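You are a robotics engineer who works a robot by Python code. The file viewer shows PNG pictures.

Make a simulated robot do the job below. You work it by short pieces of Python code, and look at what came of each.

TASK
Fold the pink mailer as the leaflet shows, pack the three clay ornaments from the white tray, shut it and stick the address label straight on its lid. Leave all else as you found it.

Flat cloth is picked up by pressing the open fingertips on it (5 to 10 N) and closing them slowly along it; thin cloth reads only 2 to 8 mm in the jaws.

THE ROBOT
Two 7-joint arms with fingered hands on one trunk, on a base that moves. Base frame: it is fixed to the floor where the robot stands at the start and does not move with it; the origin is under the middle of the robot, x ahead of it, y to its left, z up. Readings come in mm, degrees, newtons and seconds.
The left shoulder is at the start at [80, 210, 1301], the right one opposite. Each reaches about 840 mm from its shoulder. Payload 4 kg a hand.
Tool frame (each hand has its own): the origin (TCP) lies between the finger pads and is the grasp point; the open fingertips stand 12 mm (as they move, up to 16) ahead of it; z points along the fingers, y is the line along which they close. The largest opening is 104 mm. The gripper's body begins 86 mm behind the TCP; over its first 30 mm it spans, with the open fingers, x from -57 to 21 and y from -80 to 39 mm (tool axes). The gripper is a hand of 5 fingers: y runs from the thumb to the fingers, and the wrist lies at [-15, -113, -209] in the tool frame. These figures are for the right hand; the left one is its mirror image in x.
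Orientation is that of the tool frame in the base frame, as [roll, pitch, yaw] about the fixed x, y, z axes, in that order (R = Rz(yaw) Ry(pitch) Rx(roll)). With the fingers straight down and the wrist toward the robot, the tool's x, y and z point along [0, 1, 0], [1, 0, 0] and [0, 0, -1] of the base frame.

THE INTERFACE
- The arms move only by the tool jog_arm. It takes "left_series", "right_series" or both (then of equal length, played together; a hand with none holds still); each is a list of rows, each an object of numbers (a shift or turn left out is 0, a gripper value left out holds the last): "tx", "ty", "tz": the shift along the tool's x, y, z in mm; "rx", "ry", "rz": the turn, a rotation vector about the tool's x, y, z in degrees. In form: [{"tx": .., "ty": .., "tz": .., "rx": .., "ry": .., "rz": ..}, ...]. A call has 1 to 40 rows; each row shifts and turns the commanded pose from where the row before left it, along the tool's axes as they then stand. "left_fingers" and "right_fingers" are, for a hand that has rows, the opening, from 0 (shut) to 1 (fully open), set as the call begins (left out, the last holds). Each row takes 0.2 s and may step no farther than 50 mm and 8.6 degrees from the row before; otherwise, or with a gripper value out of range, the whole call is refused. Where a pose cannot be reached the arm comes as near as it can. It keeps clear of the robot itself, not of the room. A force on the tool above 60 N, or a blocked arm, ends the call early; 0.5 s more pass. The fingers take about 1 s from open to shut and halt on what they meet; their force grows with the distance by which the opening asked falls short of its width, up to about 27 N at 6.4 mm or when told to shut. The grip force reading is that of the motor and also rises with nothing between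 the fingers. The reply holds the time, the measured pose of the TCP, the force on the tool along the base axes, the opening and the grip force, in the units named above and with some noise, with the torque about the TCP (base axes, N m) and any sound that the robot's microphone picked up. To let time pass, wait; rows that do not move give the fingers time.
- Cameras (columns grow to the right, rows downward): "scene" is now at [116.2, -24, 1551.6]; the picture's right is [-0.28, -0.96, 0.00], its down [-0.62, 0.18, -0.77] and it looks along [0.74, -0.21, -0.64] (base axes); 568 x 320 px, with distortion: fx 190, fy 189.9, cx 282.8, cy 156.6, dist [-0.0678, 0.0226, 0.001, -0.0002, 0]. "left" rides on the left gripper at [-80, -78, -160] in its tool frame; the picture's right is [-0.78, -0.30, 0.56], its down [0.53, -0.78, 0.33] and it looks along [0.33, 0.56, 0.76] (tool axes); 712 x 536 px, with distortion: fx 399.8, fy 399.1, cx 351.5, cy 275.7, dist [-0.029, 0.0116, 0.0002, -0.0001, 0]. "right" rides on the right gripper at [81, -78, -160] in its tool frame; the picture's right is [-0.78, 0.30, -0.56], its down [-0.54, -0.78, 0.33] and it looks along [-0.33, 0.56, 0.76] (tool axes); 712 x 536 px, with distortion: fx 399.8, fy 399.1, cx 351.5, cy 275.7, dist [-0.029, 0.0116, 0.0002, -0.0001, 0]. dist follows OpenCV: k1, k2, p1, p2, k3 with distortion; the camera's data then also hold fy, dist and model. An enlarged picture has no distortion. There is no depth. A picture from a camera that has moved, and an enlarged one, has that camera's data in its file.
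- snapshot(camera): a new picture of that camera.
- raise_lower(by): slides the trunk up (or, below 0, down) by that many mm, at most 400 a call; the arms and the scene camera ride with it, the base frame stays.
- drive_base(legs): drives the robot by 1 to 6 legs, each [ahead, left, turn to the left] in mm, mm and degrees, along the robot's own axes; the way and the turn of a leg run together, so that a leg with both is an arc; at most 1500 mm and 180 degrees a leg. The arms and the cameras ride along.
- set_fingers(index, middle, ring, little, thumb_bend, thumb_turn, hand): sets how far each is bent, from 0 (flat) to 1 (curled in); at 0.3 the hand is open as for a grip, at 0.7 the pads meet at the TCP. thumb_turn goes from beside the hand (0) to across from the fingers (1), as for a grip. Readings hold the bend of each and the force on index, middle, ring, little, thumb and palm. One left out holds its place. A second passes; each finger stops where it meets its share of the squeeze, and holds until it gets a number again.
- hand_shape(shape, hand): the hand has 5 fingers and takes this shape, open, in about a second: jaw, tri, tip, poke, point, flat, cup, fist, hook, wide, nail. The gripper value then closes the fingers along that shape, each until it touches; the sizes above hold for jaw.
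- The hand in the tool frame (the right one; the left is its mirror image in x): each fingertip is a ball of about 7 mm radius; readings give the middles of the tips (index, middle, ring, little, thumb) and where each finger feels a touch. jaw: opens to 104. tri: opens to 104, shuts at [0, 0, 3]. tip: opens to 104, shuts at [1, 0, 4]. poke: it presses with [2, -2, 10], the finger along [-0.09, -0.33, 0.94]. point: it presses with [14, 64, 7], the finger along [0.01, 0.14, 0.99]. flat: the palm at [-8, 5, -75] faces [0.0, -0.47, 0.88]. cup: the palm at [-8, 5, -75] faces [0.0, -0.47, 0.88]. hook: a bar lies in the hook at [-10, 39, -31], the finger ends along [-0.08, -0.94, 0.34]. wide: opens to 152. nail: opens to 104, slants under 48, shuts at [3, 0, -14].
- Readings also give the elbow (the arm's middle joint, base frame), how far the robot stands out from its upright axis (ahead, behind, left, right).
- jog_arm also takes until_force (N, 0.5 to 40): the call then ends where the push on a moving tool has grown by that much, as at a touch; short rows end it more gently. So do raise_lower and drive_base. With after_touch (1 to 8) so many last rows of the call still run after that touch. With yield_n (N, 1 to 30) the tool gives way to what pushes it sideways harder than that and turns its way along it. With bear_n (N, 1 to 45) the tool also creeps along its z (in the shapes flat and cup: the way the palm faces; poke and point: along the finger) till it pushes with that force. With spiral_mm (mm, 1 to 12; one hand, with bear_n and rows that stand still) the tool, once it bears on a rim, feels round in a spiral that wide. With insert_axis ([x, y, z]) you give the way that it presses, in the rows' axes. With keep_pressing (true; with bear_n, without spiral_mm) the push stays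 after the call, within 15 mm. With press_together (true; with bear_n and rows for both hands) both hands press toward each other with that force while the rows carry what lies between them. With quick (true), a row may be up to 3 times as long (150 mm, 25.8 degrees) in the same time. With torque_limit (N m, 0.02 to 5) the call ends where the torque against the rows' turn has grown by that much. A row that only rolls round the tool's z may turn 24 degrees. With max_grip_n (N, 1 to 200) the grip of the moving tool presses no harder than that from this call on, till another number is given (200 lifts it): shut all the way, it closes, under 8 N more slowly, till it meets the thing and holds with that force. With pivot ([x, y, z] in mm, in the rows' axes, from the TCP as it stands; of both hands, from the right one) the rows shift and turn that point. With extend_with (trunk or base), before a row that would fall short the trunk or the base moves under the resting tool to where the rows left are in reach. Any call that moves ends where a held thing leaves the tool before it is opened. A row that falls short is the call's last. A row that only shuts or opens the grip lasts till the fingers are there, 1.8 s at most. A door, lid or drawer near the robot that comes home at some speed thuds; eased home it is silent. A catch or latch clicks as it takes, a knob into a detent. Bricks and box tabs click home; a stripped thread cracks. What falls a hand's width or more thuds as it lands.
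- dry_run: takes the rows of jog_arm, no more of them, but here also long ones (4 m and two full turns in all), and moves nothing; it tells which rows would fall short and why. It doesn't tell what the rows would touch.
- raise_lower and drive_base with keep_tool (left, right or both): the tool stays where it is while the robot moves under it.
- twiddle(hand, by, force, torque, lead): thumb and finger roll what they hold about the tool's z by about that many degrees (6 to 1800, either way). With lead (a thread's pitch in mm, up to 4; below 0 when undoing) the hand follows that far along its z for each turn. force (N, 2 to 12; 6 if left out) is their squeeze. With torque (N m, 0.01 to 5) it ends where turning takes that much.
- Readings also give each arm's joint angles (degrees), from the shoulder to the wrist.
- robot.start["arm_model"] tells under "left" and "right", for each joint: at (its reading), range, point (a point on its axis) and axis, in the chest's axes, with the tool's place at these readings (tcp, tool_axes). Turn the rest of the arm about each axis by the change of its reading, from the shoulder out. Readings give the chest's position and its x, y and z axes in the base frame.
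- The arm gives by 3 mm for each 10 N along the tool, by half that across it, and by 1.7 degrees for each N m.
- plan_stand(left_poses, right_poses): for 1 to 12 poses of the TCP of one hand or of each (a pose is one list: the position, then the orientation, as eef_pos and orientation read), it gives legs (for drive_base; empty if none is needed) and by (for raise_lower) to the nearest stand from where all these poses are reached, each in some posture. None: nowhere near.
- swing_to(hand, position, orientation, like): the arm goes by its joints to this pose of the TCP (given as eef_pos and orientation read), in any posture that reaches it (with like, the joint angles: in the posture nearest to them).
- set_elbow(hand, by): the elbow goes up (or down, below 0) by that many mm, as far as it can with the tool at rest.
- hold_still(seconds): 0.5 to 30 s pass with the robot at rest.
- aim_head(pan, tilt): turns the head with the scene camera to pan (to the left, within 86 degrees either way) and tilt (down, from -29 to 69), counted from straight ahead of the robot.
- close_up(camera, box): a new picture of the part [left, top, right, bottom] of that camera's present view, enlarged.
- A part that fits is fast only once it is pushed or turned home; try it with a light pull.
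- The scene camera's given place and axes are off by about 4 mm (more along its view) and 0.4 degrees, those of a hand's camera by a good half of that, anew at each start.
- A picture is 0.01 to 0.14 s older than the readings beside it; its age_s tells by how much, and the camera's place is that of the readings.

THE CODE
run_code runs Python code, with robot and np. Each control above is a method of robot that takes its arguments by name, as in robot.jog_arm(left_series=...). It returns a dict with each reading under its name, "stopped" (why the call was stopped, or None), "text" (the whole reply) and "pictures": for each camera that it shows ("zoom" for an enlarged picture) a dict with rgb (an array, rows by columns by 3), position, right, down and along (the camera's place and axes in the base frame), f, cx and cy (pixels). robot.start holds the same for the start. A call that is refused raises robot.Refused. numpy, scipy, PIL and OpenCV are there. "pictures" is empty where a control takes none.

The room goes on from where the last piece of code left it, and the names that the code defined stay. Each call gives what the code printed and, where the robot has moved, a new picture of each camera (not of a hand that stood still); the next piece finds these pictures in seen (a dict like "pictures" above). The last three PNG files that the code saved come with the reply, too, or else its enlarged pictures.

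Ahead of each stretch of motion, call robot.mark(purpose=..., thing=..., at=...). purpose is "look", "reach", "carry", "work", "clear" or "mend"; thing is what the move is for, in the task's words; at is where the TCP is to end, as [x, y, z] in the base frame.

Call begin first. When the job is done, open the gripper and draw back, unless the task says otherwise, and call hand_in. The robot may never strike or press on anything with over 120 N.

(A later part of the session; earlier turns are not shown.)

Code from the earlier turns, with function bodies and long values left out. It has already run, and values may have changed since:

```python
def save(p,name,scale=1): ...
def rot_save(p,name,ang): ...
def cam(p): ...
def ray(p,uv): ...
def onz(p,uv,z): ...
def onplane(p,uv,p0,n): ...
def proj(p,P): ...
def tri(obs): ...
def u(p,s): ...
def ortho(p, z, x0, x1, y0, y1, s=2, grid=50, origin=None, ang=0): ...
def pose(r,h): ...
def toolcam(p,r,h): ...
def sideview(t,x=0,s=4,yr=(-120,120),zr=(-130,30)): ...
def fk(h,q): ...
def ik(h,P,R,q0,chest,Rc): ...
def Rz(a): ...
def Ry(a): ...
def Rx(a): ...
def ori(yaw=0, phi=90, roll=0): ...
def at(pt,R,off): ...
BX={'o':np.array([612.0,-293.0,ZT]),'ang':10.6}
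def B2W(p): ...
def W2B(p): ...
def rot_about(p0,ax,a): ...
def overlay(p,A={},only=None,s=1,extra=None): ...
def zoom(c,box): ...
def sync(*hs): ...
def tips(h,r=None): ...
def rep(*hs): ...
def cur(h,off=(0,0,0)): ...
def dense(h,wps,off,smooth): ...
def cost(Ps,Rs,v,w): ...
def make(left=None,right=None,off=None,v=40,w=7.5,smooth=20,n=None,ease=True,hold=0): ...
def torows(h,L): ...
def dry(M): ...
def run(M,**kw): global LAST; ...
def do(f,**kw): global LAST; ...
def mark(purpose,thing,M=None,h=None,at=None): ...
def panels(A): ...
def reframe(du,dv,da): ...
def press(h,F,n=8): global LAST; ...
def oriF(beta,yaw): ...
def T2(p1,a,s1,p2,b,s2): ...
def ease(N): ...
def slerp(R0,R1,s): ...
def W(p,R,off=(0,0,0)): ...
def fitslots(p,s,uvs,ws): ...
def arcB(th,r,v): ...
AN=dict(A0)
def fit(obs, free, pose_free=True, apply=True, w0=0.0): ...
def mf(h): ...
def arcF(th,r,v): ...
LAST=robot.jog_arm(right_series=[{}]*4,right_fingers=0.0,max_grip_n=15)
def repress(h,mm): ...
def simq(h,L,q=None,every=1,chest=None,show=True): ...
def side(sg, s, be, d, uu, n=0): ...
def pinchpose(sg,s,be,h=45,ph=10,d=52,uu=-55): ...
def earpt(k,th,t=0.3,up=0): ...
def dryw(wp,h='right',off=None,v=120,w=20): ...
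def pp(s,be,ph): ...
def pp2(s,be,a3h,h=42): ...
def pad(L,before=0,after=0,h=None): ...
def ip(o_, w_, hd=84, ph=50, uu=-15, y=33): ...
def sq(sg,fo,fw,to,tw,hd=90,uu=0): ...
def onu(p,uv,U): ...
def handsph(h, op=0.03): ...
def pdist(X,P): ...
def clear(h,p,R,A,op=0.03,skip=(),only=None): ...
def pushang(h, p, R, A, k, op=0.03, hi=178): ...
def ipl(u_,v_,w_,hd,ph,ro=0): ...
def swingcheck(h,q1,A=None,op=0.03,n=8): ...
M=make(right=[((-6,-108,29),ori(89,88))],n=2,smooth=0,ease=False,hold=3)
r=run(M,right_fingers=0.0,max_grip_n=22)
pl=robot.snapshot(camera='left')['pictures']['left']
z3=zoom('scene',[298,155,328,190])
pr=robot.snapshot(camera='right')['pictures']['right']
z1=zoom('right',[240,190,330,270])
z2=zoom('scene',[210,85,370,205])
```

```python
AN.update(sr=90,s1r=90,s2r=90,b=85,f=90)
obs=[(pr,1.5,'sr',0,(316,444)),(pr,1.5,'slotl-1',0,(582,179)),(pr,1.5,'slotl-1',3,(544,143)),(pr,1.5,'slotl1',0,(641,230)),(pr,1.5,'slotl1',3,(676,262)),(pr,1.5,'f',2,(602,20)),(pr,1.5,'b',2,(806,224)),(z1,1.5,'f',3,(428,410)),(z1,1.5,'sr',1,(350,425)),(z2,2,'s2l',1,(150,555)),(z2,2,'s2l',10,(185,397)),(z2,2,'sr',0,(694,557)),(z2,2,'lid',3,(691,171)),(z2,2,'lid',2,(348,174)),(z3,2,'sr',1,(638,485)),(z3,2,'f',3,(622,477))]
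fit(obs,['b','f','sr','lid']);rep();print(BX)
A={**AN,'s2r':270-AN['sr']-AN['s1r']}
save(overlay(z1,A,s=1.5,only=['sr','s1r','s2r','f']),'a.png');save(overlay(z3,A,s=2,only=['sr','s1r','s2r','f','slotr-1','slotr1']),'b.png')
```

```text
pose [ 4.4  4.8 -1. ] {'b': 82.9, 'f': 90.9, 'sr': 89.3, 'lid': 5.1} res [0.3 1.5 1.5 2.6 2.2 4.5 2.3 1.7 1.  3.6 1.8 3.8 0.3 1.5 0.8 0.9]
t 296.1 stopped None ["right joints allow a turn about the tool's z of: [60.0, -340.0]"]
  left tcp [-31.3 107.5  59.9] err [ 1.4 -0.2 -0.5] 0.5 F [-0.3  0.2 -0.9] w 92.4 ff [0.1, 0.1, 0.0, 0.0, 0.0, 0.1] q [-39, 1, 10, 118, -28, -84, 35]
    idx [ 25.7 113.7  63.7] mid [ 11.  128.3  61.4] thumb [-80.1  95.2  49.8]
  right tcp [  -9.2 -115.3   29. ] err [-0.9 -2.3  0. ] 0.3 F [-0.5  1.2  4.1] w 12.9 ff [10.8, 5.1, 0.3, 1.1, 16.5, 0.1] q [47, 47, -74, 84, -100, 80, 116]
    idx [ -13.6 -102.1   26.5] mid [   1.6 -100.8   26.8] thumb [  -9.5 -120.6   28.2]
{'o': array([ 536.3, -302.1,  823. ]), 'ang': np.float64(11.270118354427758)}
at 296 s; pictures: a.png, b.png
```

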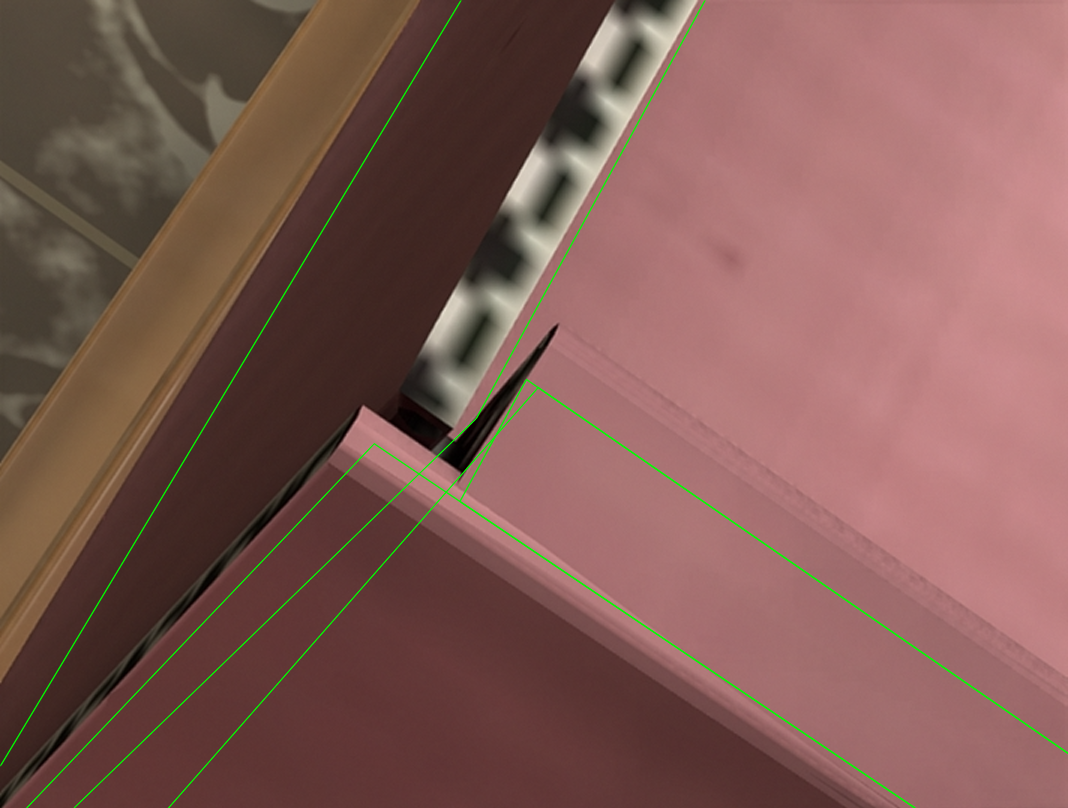

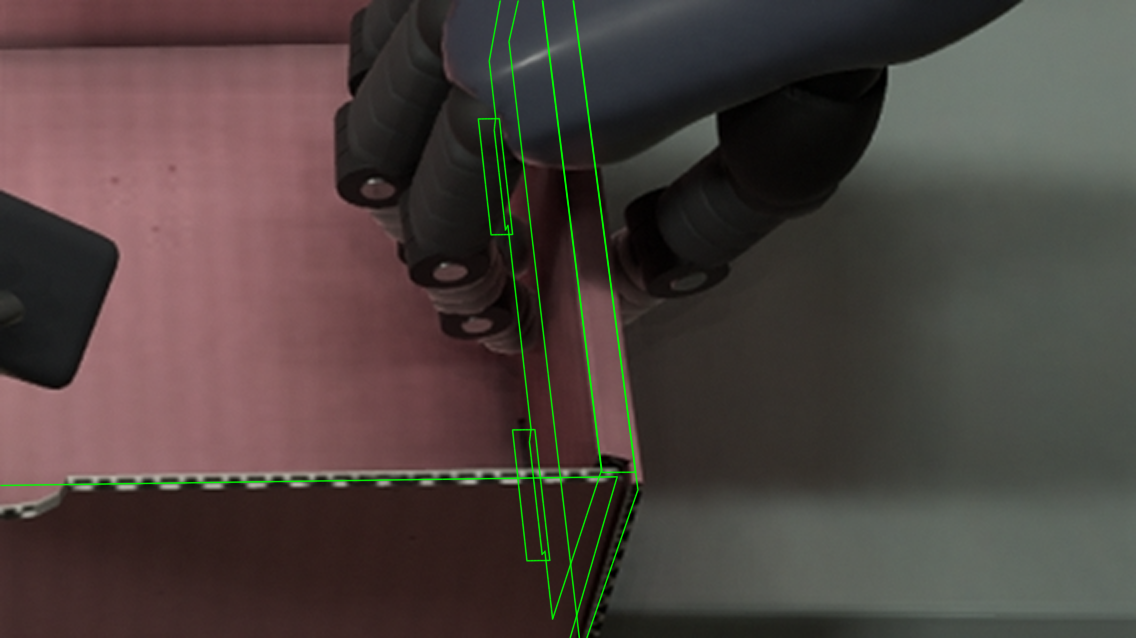

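```python
pR,RR=cur('right')
M=make(right=[(pR+[0,-1,-5],RR)],n=4,smooth=0,ease=False,hold=2)
mark('work','pink mailer: right inner panel tabs',M);r=run(M,right_fingers=0.0,max_grip_n=200);rep('left');print(LAST['right_finger_force'],LAST['right_touch'])
z1=zoom('right',[240,190,330,270]);save(z1,'a.png',1.5);z3=zoom('scene',[298,155,328,190]);save(np.clip((z3['rgb']/255.)**0.7*255,0,255),'b.png',2)
```

```text
t 297.4 stopped None ["right joints allow a turn about the tool's z of: [60.0, -340.0]"]
  right tcp [  -8.6 -114.8   28.4] err [-0.3 -0.8  4.4] 0.4 F [-0.4  0.8 12. ] w 12.0 ff [13.8, 6.4, 1.8, 2.7, 23.6, 0.0] q [46, 47, -74, 83, -100, 79, 116]
    idx [ -15.9 -102.1   25.7] mid [   1.8 -101.3   27. ] thumb [  -9.5 -119.9   27.7]
t 297.4 stopped None ["right joints allow a turn about the tool's z of: [60.0, -340.0]"]
  left tcp [-31.7 107.7  60. ] err [ 1.1 -0.  -0.4] 0.5 F [0.1 1.2 0.2] w 92.3 ff [0.0, 0.0, 0.0, 0.0, 0.0, 0.1] q [-39, 1, 10, 118, -28, -84, 35]
    idx [ 25.4 113.9  63.8] mid [ 10.6 128.5  61.5] thumb [-80.5  95.3  49.9]
27.1 [[6.3, 7.9, 2.9], [-10.8, 7.5, 2.9], [-27.3, 7.6, -1.5], [-43.1, 9.1, -12.7], [1.4, -1.7, 1.3]]
at 297 s; pictures: scene, a.png, b.png
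```

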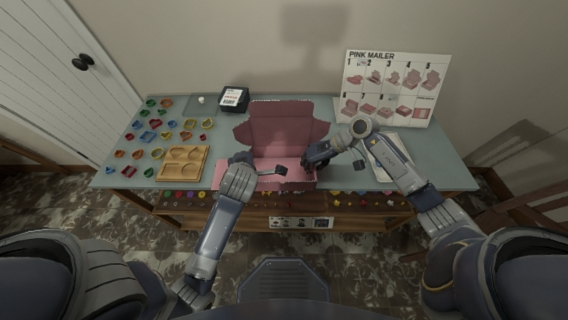

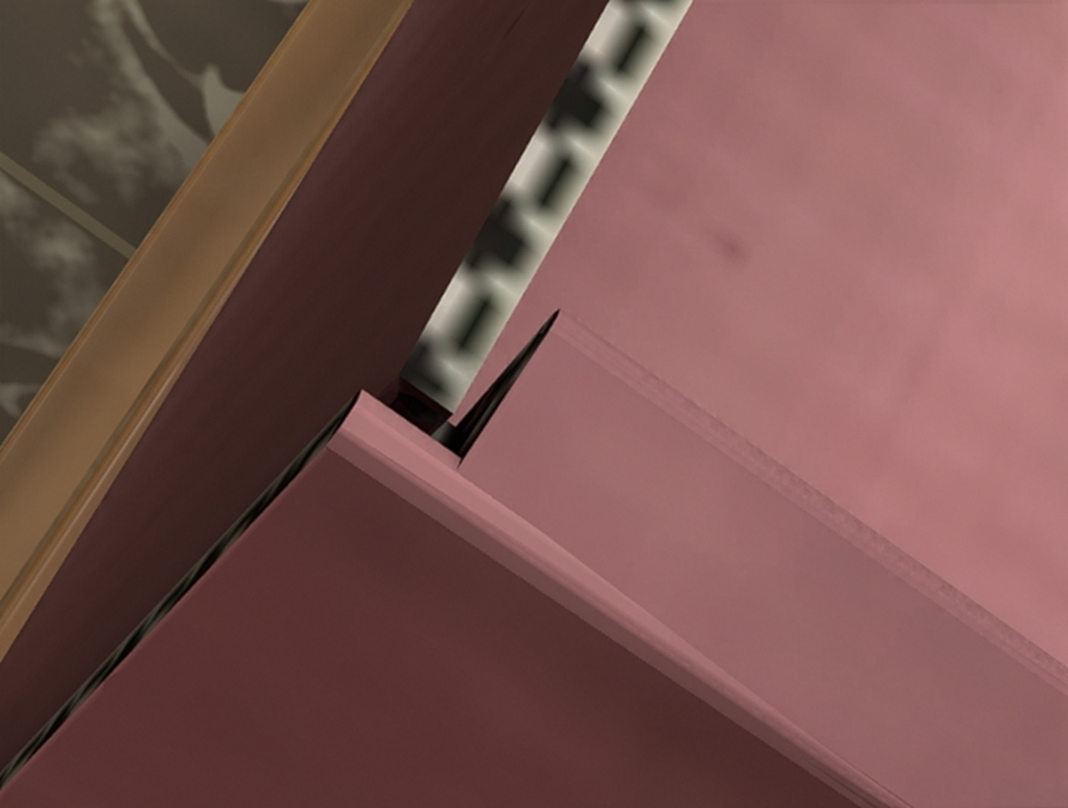

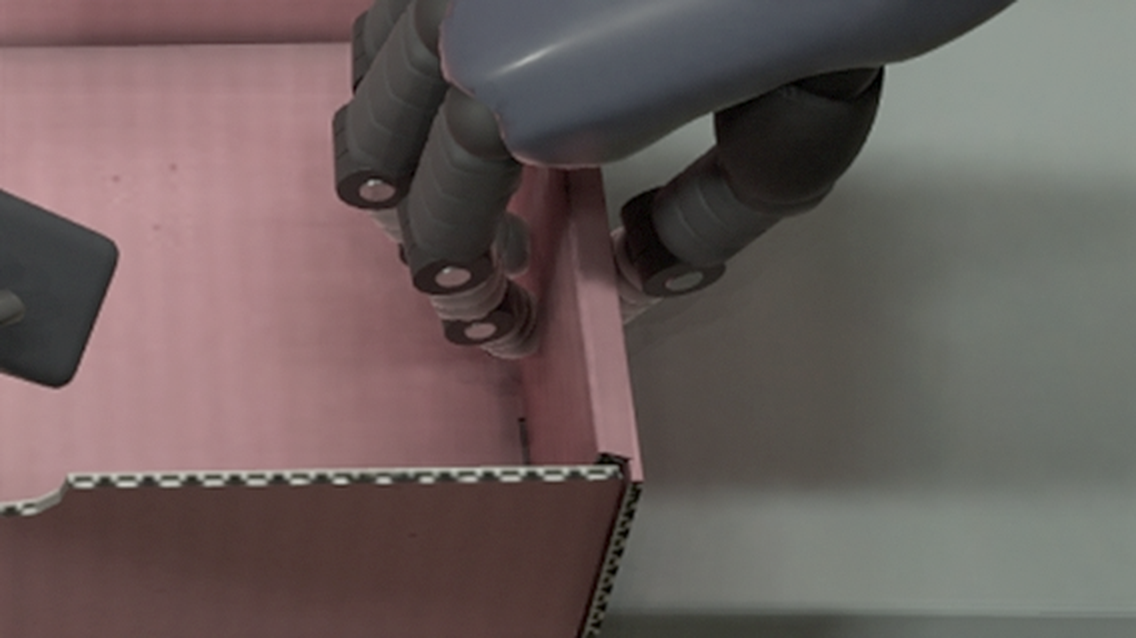

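```python
pR,RR=cur('right')
M=make(right=[(pR+[0,2,4.5],RR)],n=2,smooth=0,ease=False,hold=2)
mark('work','pink mailer: right inner panel tabs',M);r=run(M,right_fingers=0.19);rep('left');print(LAST['right_finger_force'],LAST.get('right_touch'))
z1=zoom('right',[240,190,330,270]);save(z1,'a.png',1.5);z3=zoom('scene',[298,155,328,190]);save(np.clip((z3['rgb']/255.)**0.7*255,0,255),'b.png',2)
```

```text
t 298.3 stopped None ["right joints allow a turn about the tool's z of: [60.0, -340.0]"]
  right tcp [  -8.2 -113.1   26.5] err [ 0.2 -1.1 -2. ] 0.7 F [0.9 1.3 0.4] w 20.3 ff [0.6, 0.4, 0.2, 0.0, 0.7, 0.0] q [46, 47, -74, 84, -101, 79, 116]
    idx [-15.  -95.4  24.5] mid [  2.7 -96.7  24.5] thumb [  -9.3 -122.5   25.3]
t 298.3 stopped None ["right joints allow a turn about the tool's z of: [60.0, -340.0]"]
  left tcp [-31.2 107.3  60.2] err [ 1.6 -0.5 -0.2] 0.5 F [-0.6 -0.2  0.5] w 92.6 ff [0.0, 0.0, 0.1, 0.0, 0.1, 0.0] q [-39, 1, 10, 118, -28, -84, 35]
    idx [ 25.9 113.5  64. ] mid [ 11.1 128.1  61.7] thumb [-80.   94.9  50.1]
0.0 [[7.3, 10.9, 3.2], None, None, None, [-0.7, -2.8, 1.4]]
at 298 s; pictures: scene, right, a.png, b.png
```

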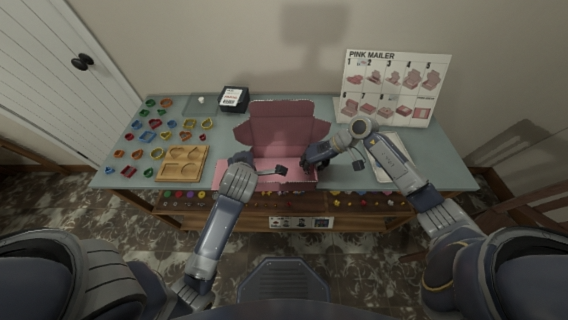

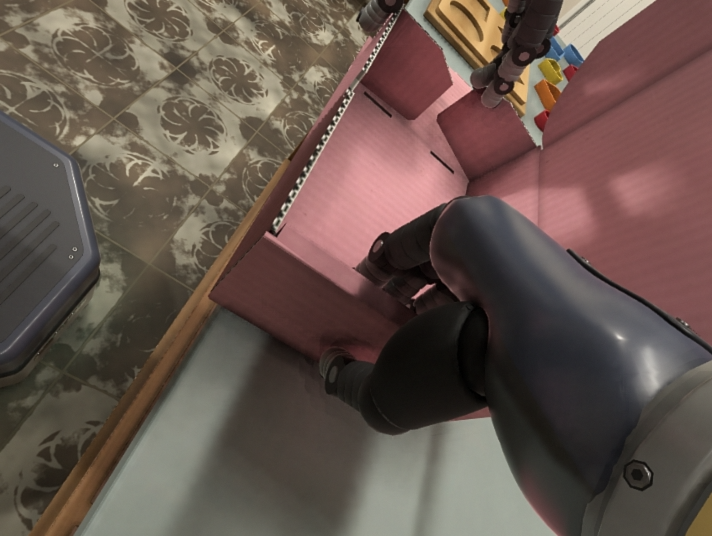

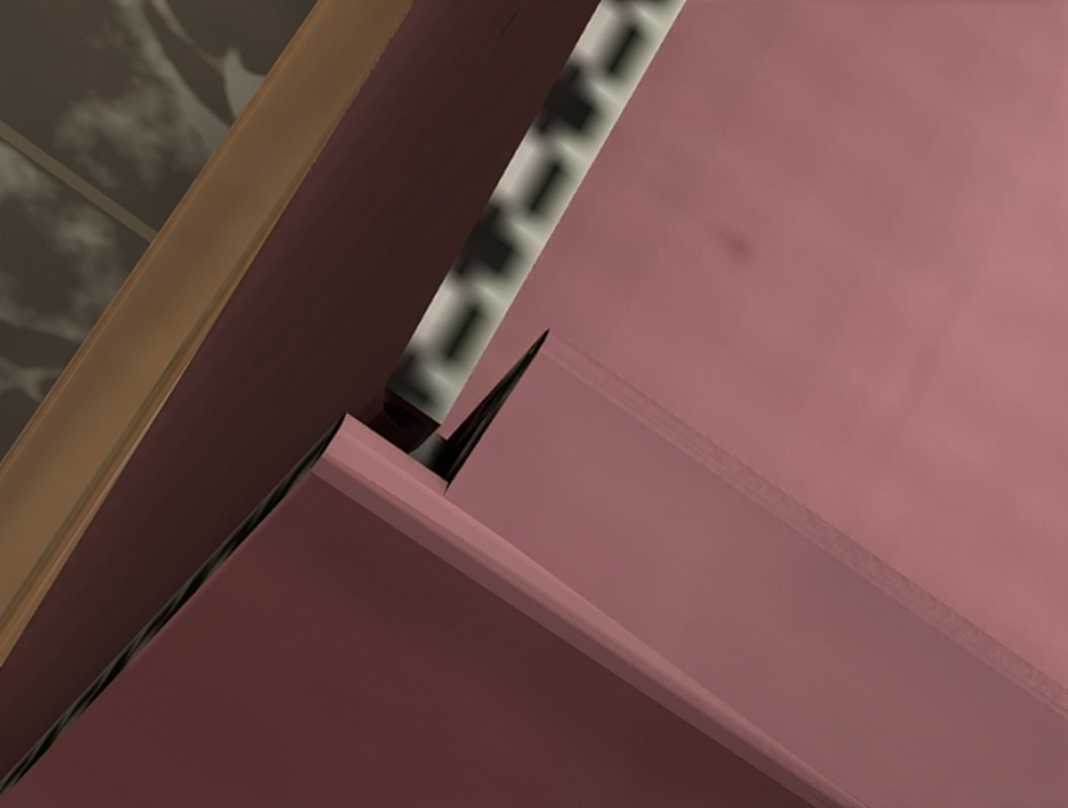

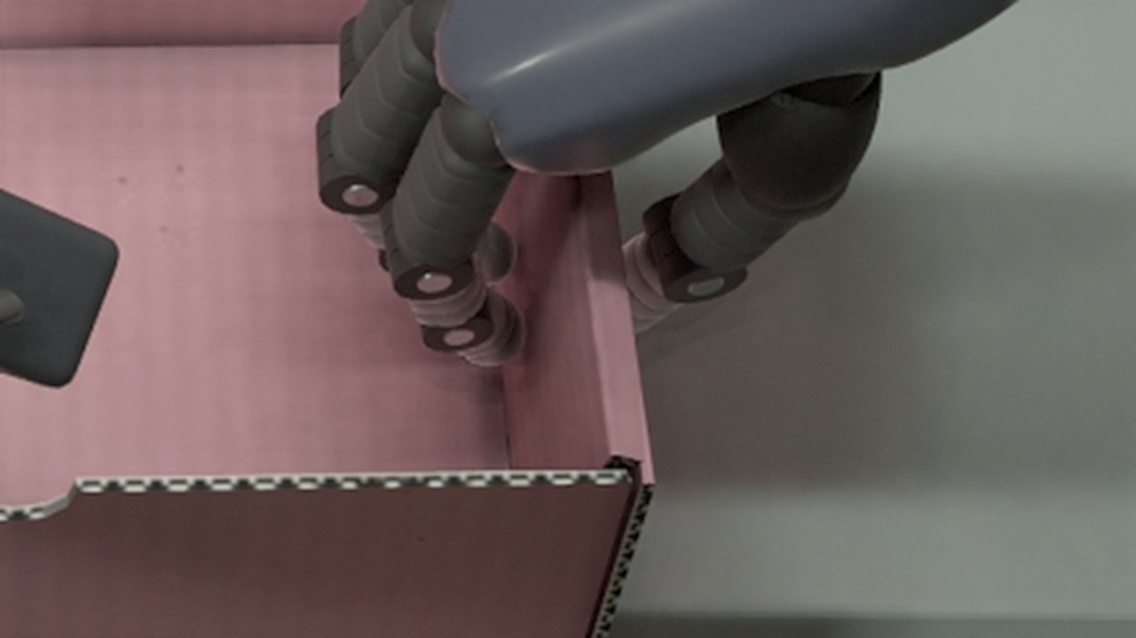

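```python
r=robot.snapshot(camera='scene')
print(r['text'][:3000])
import inspect
```

```text
taken
at 298 s; pictures: none, as the robot has not moved
```

```python
z=zoom('scene',[210,85,370,205]);save(z,'a.png')
pr=robot.snapshot(camera='right')['pictures']['right'];save(pr,'b.png',1.5)
pl=robot.snapshot(camera='left')['pictures']['left'];save(pl,'c.png',1.5)
print(AN,BX)
```

```text
{'f': np.float64(90.9439331613604), 'b': np.float64(82.8926291387039), 'lid': np.float64(5.050621346232533), 'tuck': 0, 'fl': np.float64(84.19579629884362), 'fr': 90, 'bl': np.float64(70.21942128342906), 'br': 90, 'wl': np.float64(0.15941545495703657), 'wr': np.float64(-0.13239408970767924), 'sl': 0, 'sr': np.float64(89.26871633630584), 's1l': 0, 's1r': 90, 's2l': 0, 's2r': 90} {'o': array([ 536.3, -302.1,  823. ]), 'ang': np.float64(11.270118354427758)}
at 298 s; pictures: a.png, b.png, c.png
```

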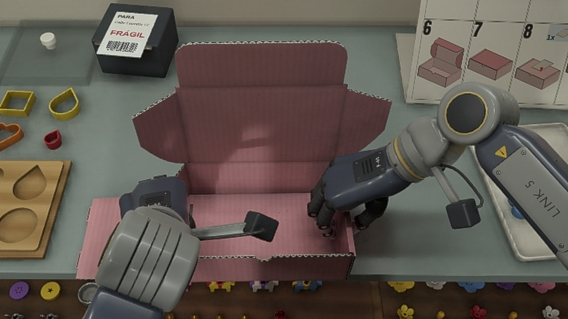

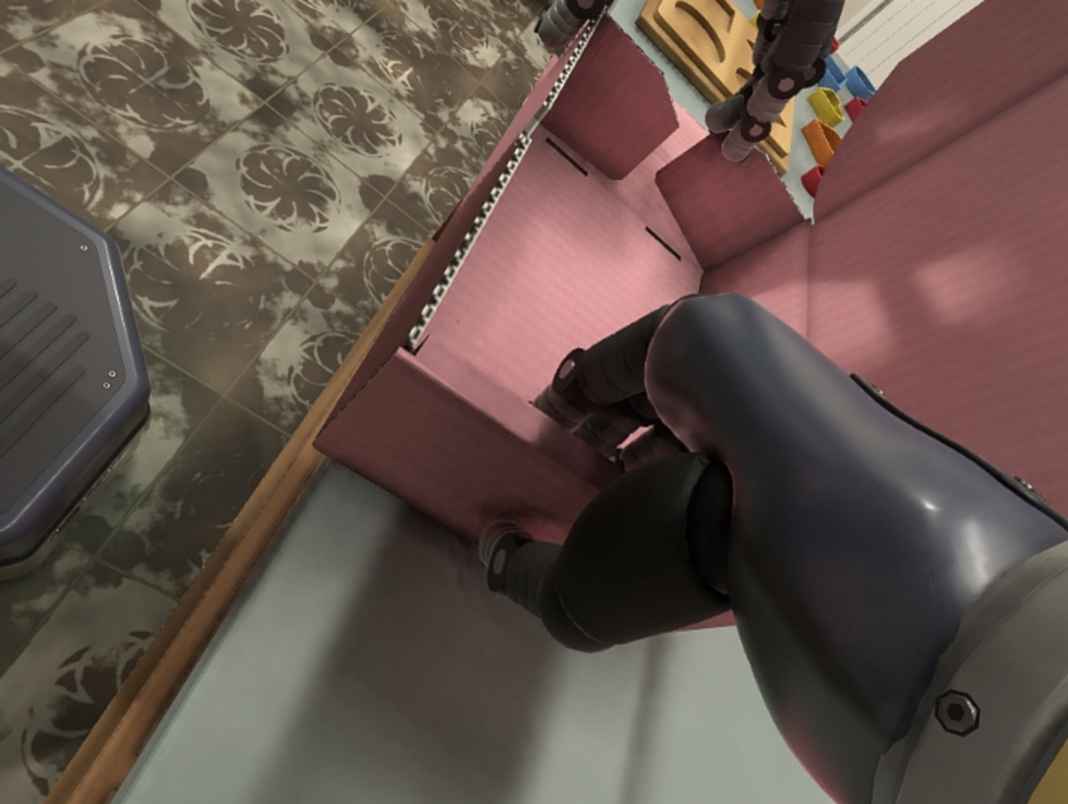

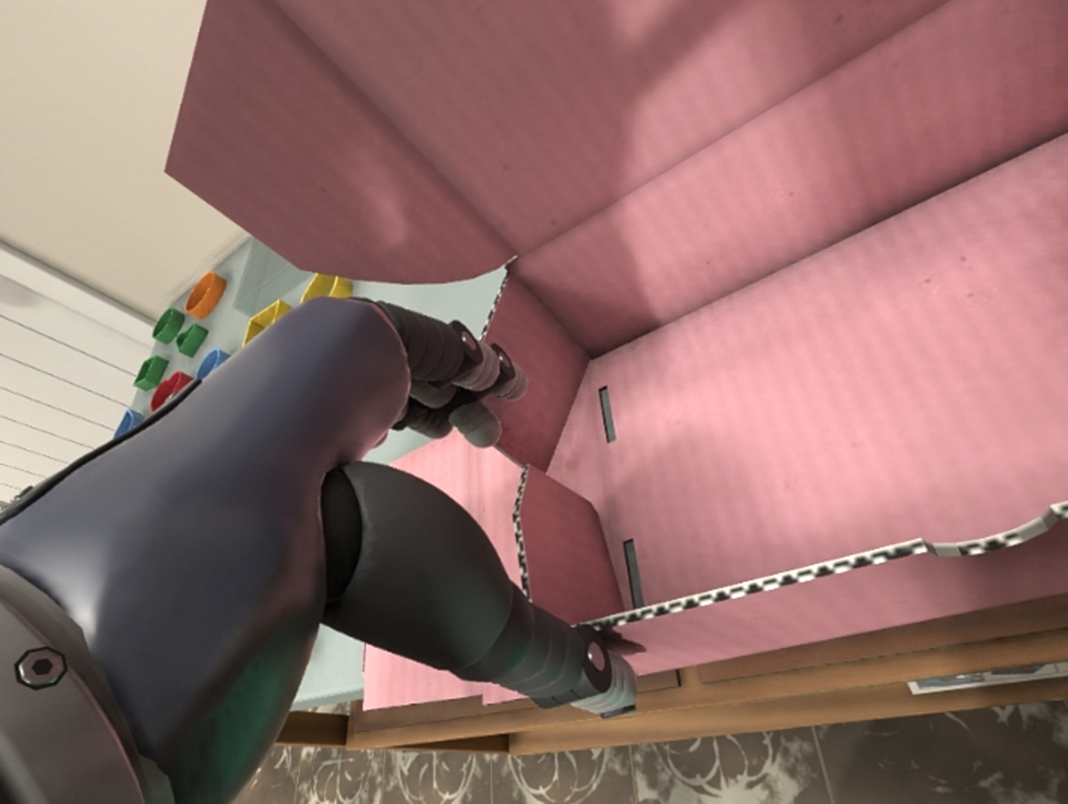

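```python
z1=zoom('right',[225,200,375,313]);save(z1,'a.png',1.4)
z2=zoom('scene',[290,128,338,168]);save(z2,'b.png',1.8)
z3=zoom('right',[250,215,310,260]);save(z3,'c.png',1.4)
print(W2B(np.array(z1['position'])),W2B(np.array(z2['position'])),z1['rgb'].shape,z2['rgb'].shape)
rep()
```

```text
[ -89.4 -195.1  183.4] [-355.4    1.5  621.7] (539, 712, 3) (319, 568, 3)
t 298.3 stopped None ["right joints allow a turn about the tool's z of: [60.0, -340.0]"]
  left tcp [-31.2 107.3  60.2] err [ 1.6 -0.5 -0.2] 0.5 F [-0.6 -0.2  0.5] w 92.6 ff [0.0, 0.0, 0.1, 0.0, 0.1, 0.0] q [-39, 1, 10, 118, -28, -84, 35]
    idx [ 25.9 113.5  64. ] mid [ 11.1 128.1  61.7] thumb [-80.   94.9  50.1]
  right tcp [  -8.2 -113.1   26.5] err [ 0.2 -1.1 -2. ] 0.7 F [0.9 1.3 0.4] w 20.3 ff [0.6, 0.4, 0.2, 0.0, 0.7, 0.0] q [46, 47, -74, 84, -101, 79, 116]
    idx [-15.  -95.4  24.5] mid [  2.7 -96.7  24.5] thumb [  -9.3 -122.5   25.3]
at 298 s; pictures: a.png, b.png, c.png
```

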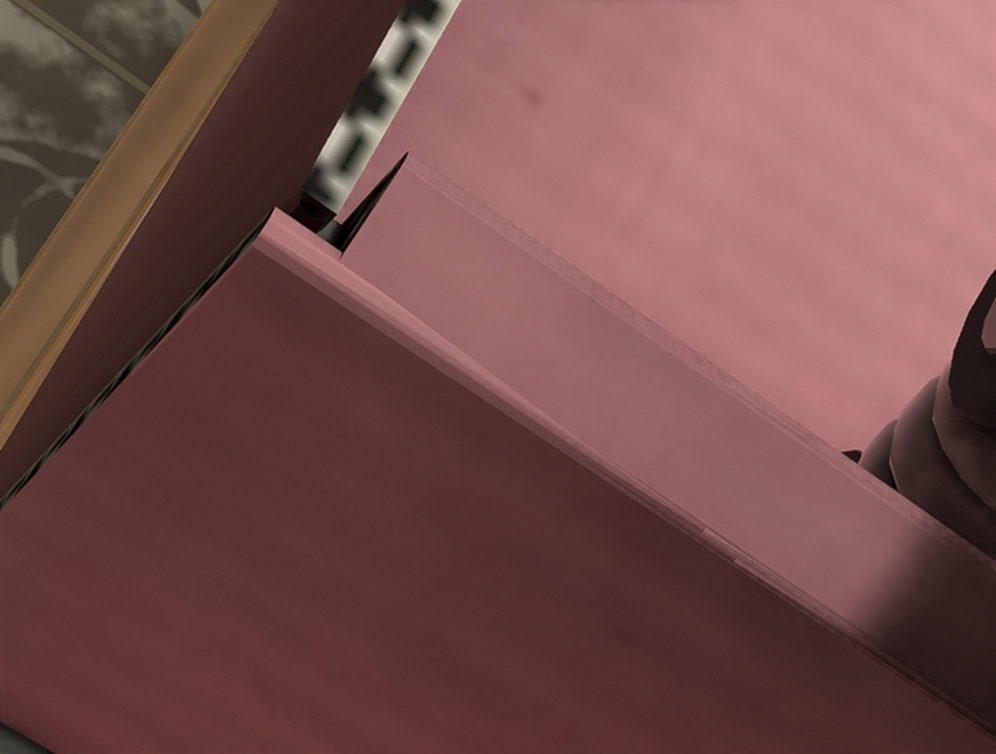

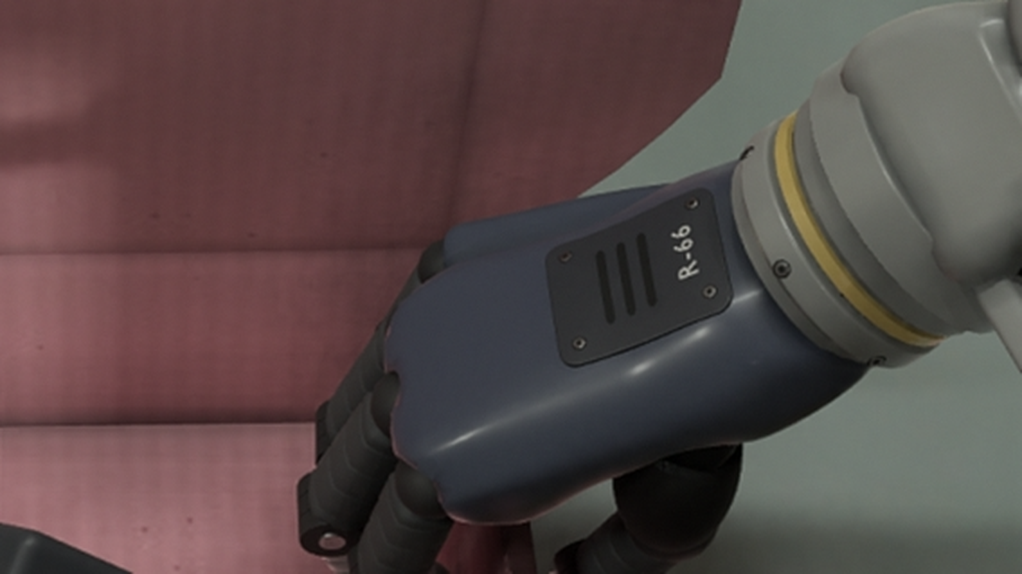

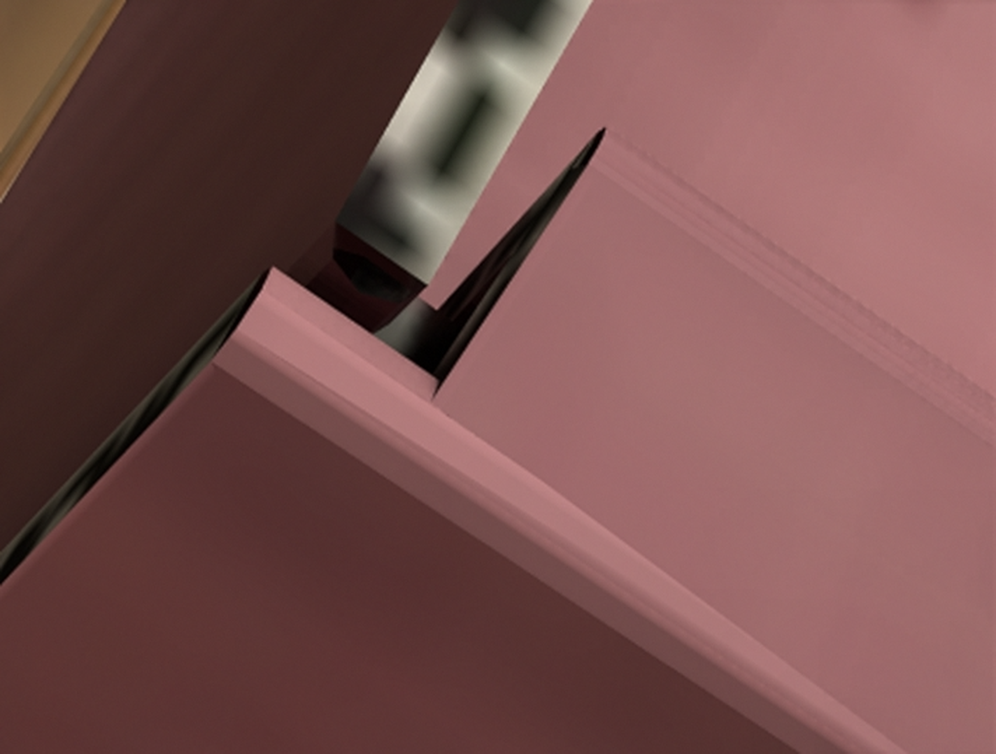

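```python
def rayB(p,px,s):
    c,v=ray(p,u(px,s));return W2B(c),Rz(BX['ang']).T@v
def hit(p,px,s,ax,val):
    c,v=rayB(p,px,s);return c+v*(val-c[ax])/v[ax]
for n,px in dict(wall_in=(272,268),wall_out=(237,330),wall_out2=(215,365),notch=(437,378),strip_o=(437,395),strip_i=(605,128),strip_i2=(596,160),fw1=(340,220),fw2=(428,287),inner_low=(440,310)).items():
    print(n,hit(z3,px,1.4,2,70.5),hit(z3,px,1.4,0,-69.2),hit(z3,px,1.4,0,-72.7))
z2=zoom('scene',[294,156,326,192]);save(z2,'b.png',2.5)
z4=zoom('scene',[304,160,322,176]);save(z4,'c.png',2.5)
```

```text
wall_in [ -74.7 -113.6   70.5] [-69.2 -83.4  28.6] [ -72.7 -102.8   55.5]
wall_out [ -74.7 -115.4   70.5] [-69.2 -86.   28.7] [ -72.7 -104.9   55.6]
wall_out2 [ -74.7 -116.5   70.5] [-69.2 -87.1  28.4] [ -72.7 -105.8   55.3]
notch [ -70.6 -113.6   70.5] [ -69.2 -107.4   61.9] [ -72.7 -122.6   83. ]
strip_o [ -70.5 -114.    70.5] [ -69.2 -108.6   63. ] [ -72.7 -123.6   83.9]
strip_i [ -70.  -105.6   70.5] [ -69.2 -101.7   65.6] [ -72.7 -117.9   86. ]
strip_i2 [ -69.9 -106.5   70.5] [ -69.2 -103.4   66.5] [ -72.7 -119.3   86.8]
fw1 [ -73.9 -111.6   70.5] [-69.2 -86.   35.8] [ -72.7 -104.9   61.4]
fw2 [ -71.7 -111.8   70.5] [ -69.2 -100.    54.6] [ -72.7 -116.5   76.9]
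inner_low [ -71.2 -112.1   70.5] [ -69.2 -102.7   57.7] [ -72.7 -118.8   79.5]
at 298 s; pictures: b.png, c.png
```

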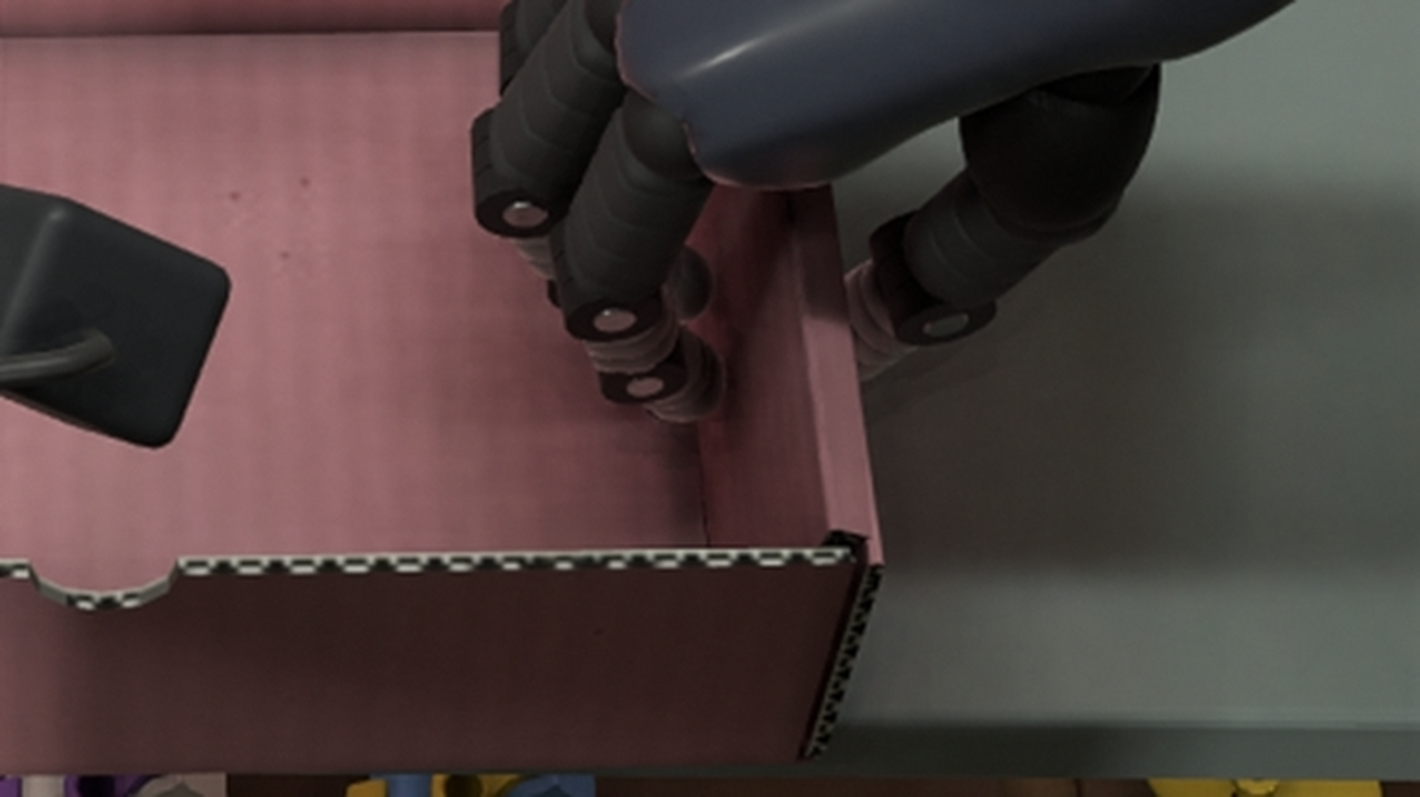

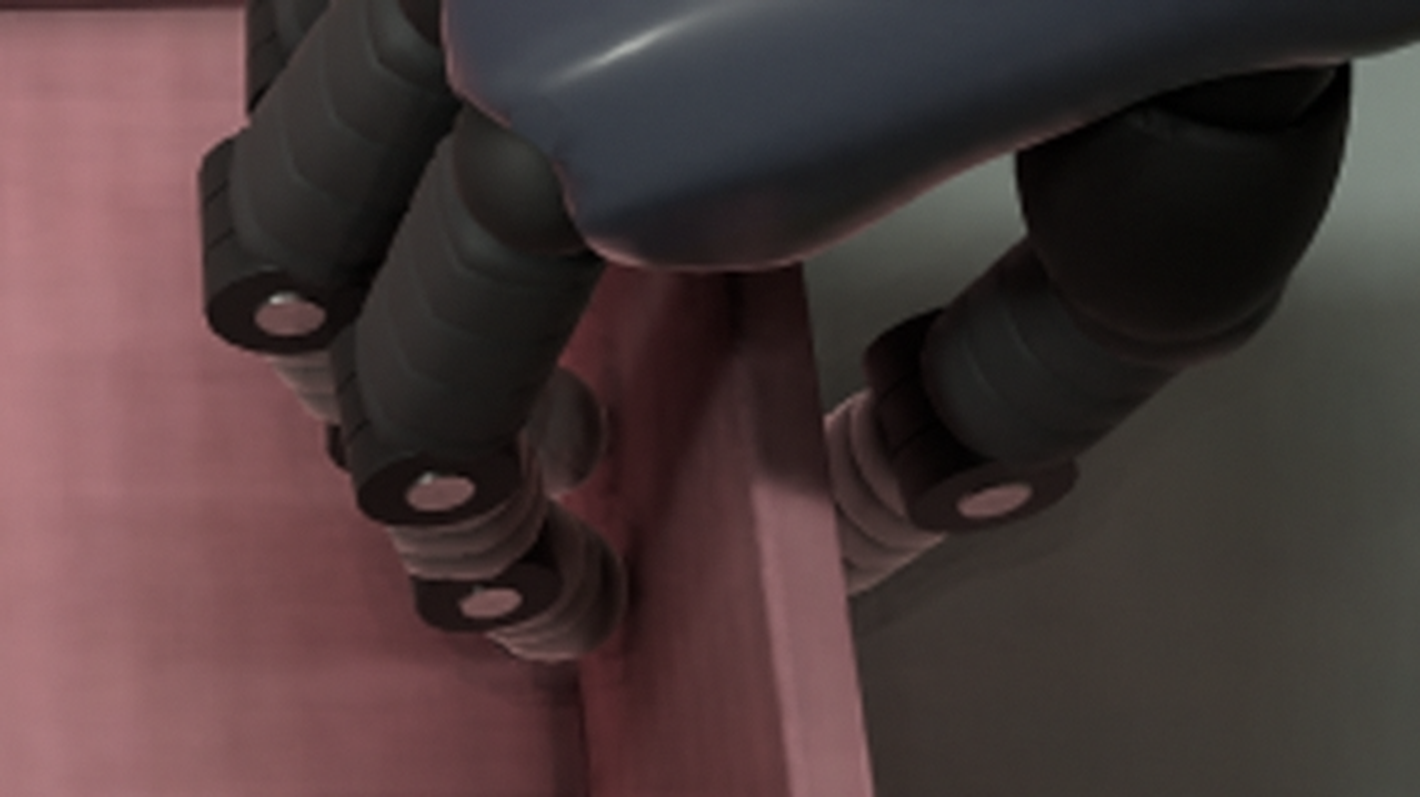

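```python
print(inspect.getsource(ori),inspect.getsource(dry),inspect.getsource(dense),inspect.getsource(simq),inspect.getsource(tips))
PK=np.array([-2,-2,3.])  # ball centre of left poke finger
def pk(u_,v_,w_,hd,ph,ro=0):
    R=ori(hd,ph,ro);return (np.array([u_,v_,w_],float)-R@PK,R)
pR,RR=cur('right');CR,rR=handsph('right',0.19);XR=pR+CR@RR.T
for hd in(0,-15,-30,-45):
  for ph in(50,58,66):
    p,R=pk(-52,-108.5,80,hd,ph);C,r=handsph('left',0.0);X=p+C@R.T
    D=np.linalg.norm(X[:,None]-XR[None],axis=2)-r[:,None]-rR[None]
    i,j=np.unravel_index(D.argmin(),D.shape)
    print(hd,ph,round(D.min(),1),i,j,'cam-cam',round(D[-1,-1]))
```

```text
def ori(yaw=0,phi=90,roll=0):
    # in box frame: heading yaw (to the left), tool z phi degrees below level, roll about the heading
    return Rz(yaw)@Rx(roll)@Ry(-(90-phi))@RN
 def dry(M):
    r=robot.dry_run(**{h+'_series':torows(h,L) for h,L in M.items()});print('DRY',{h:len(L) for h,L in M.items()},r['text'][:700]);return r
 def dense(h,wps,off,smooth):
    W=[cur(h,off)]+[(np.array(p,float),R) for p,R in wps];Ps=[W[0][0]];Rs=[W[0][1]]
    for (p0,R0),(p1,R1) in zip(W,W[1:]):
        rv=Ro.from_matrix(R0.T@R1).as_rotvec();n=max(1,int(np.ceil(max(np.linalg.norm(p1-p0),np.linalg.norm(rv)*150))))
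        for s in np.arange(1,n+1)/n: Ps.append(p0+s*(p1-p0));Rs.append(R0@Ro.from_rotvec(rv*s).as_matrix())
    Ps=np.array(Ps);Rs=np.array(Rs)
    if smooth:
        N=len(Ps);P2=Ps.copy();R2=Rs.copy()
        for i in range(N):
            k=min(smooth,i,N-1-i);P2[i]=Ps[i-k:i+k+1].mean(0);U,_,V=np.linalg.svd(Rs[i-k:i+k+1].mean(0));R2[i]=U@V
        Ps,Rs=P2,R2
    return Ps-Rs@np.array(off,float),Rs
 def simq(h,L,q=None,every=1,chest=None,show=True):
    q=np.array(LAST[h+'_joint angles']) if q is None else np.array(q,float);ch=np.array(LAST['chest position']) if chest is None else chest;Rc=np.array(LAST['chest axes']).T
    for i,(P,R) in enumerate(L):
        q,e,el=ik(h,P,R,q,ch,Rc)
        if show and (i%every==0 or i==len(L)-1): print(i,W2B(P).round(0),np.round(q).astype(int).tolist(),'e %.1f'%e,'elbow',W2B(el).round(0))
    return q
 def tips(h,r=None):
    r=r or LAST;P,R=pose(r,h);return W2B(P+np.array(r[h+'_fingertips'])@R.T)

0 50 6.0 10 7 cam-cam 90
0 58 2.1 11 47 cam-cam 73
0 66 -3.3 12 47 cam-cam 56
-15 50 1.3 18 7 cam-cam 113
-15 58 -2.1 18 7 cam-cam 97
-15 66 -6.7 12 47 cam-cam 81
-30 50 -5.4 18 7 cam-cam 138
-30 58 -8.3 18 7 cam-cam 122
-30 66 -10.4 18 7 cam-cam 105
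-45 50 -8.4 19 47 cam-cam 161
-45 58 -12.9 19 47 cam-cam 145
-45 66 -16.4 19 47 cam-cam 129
at 298 s; pictures: none, as the robot has not moved
```

```python
p0,R0=cur('left')
M=make(left=[(p0+[-2,0,48],ori(10,78)),pk(-60,-20,118,0,62),pk(-58,-108.5,100,-5,54)],v=40)
q=simq('left',M['left']);dry(M)
```

```text
0 [-34. 108.  81.] [-39, 2, 10, 121, -29, -85, 34] e 0.0 elbow [-389.  217.   93.]
1 [-38.  90. 110.] [-42, 2, 7, 124, -34, -85, 35] e 0.0 elbow [-387.  217.   93.]
2 [-46.  53. 114.] [-47, 1, 2, 122, -41, -83, 41] e 0.0 elbow [-389.  223.   93.]
3 [-53.  16. 118.] [-51, 1, -2, 119, -48, -81, 47] e 0.0 elbow [-386.  223.   93.]
4 [-59. -22. 120.] [-55, 3, -6, 115, -54, -79, 52] e 0.0 elbow [-380.  218.   93.]
5 [-59. -60. 113.] [-57, 5, -8, 109, -58, -76, 58] e 0.0 elbow [-373.  208.   93.]
6 [-58. -92. 107.] [-59, 8, -9, 102, -62, -74, 62] e 0.0 elbow [-366.  197.   93.]
7 [ -58. -106.  104.] [-59, 9, -10, 99, -64, -74, 65] e 0.0 elbow [-362.  191.   94.]
DRY {'left': 8} every row is in reach
left fingertips at the last pose, as now bent (base frame): [[548.0, -419.0, 957.0], [538.0, -403.0, 950.0], [544.0, -386.0, 961.0], [530.0, -371.0, 975.0], [461.0, -424.0, 893.0]]
at 298 s; pictures: scene
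```

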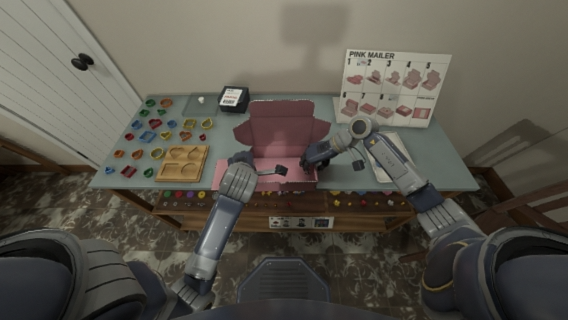

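```python
mark('reach','right side wall of the mailer',at=B2W(pk(-58,-108.5,90,-5,54)[0]))
M=make(left=[(p0+[-2,0,52],ori(10,78)),pk(-58,10,120,0,64)],v=40)
run(M)
do('hand_shape',shape='poke',hand='left');rep('left');print(LAST['left_fingertips'])
z=zoom('scene',[210,100,370,205]);save(z,'a.png',1.6)
```

```text
t 300.5 stopped None ["left joints allow a turn about the tool's z of: [120.0, -190.0]"]
  left tcp [-58.   13.4 122.5] err [-0.5  1.4 -1.1] 0.3 F [ 0.7  0.1 -0.4] w 92.3 ff [0.0, 0.0, 0.1, 0.0, 0.0, 0.1] q [-51, -1, -4, 122, -49, -78, 47]
    idx [ -5.8   7.8 144.1] mid [-15.4  25.2 138.8] thumb [-102.3   11.1   96.6]
t 302.4 stopped None []
  left tcp [-56.9  11.9 122.8] err [ 0.6 -0.1 -0.8] 0.3 F [ 0.2 -0.1  0.7] w 0.1 ff [0.0, 0.0, 0.0, 0.0, 0.1, 0.0] q [-51, -1, -4, 122, -49, -78, 47]
    idx [-49.4  10.8 121.3] mid [-77.8  20.6 158.6] thumb [-73.    2.2 159.1]
[[-1.1, 6.1, 4.6], [8.6, -3.3, -41.3], [24.9, -7.7, -50.0], [39.2, -9.0, -56.3], [-9.8, 1.2, -39.7]]
at 302 s; pictures: scene, left, a.png
```

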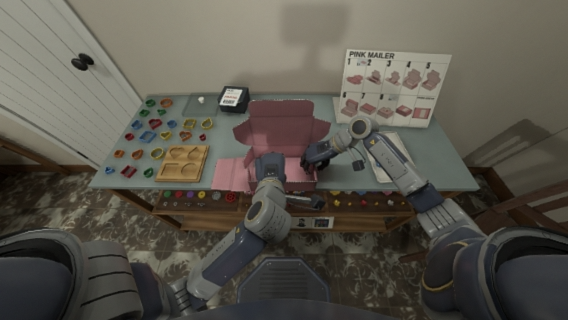

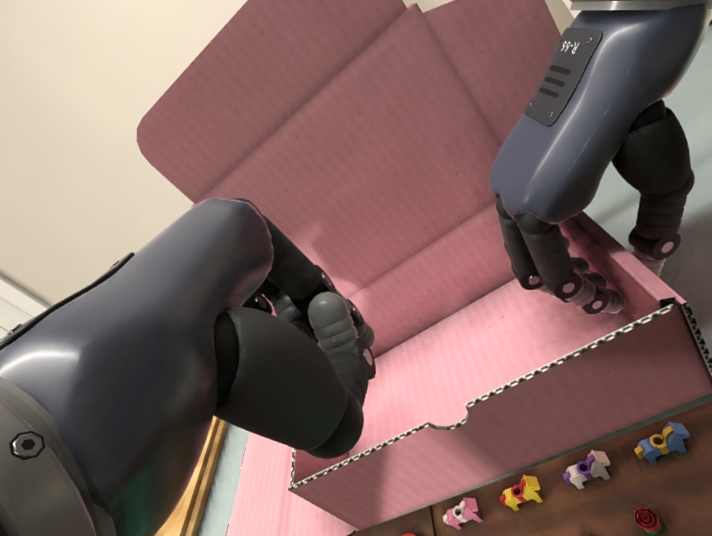

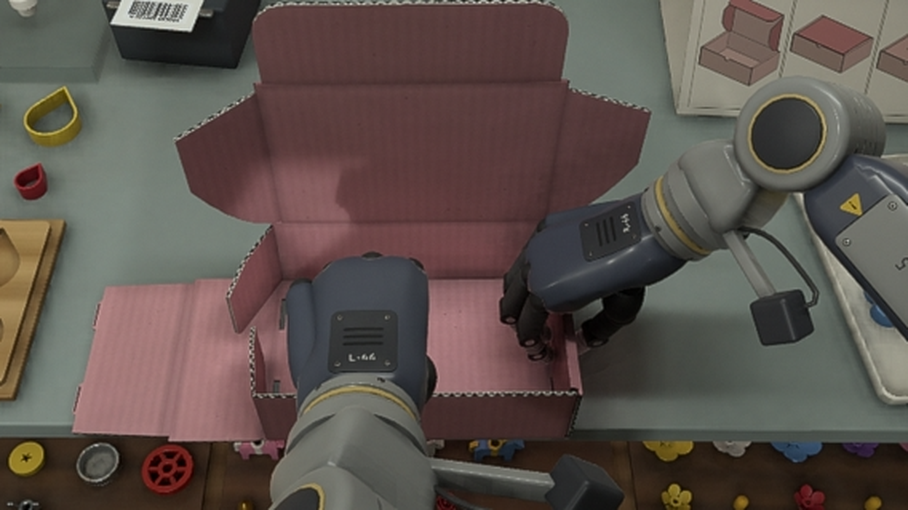

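```python
za=zoom('left',[552,240,712,360]);save(za,'a.png',1.6)
zb=zoom('scene',[292,155,326,192]);save(zb,'b.png',2.2)
zc=zoom('scene',[215,90,365,200]);save(overlay(zc,AN,s=2,only=['f','b','lid','sr','bl','fl','base']),'c.png')
```

```text
at 302 s; pictures: a.png, b.png, c.png
```

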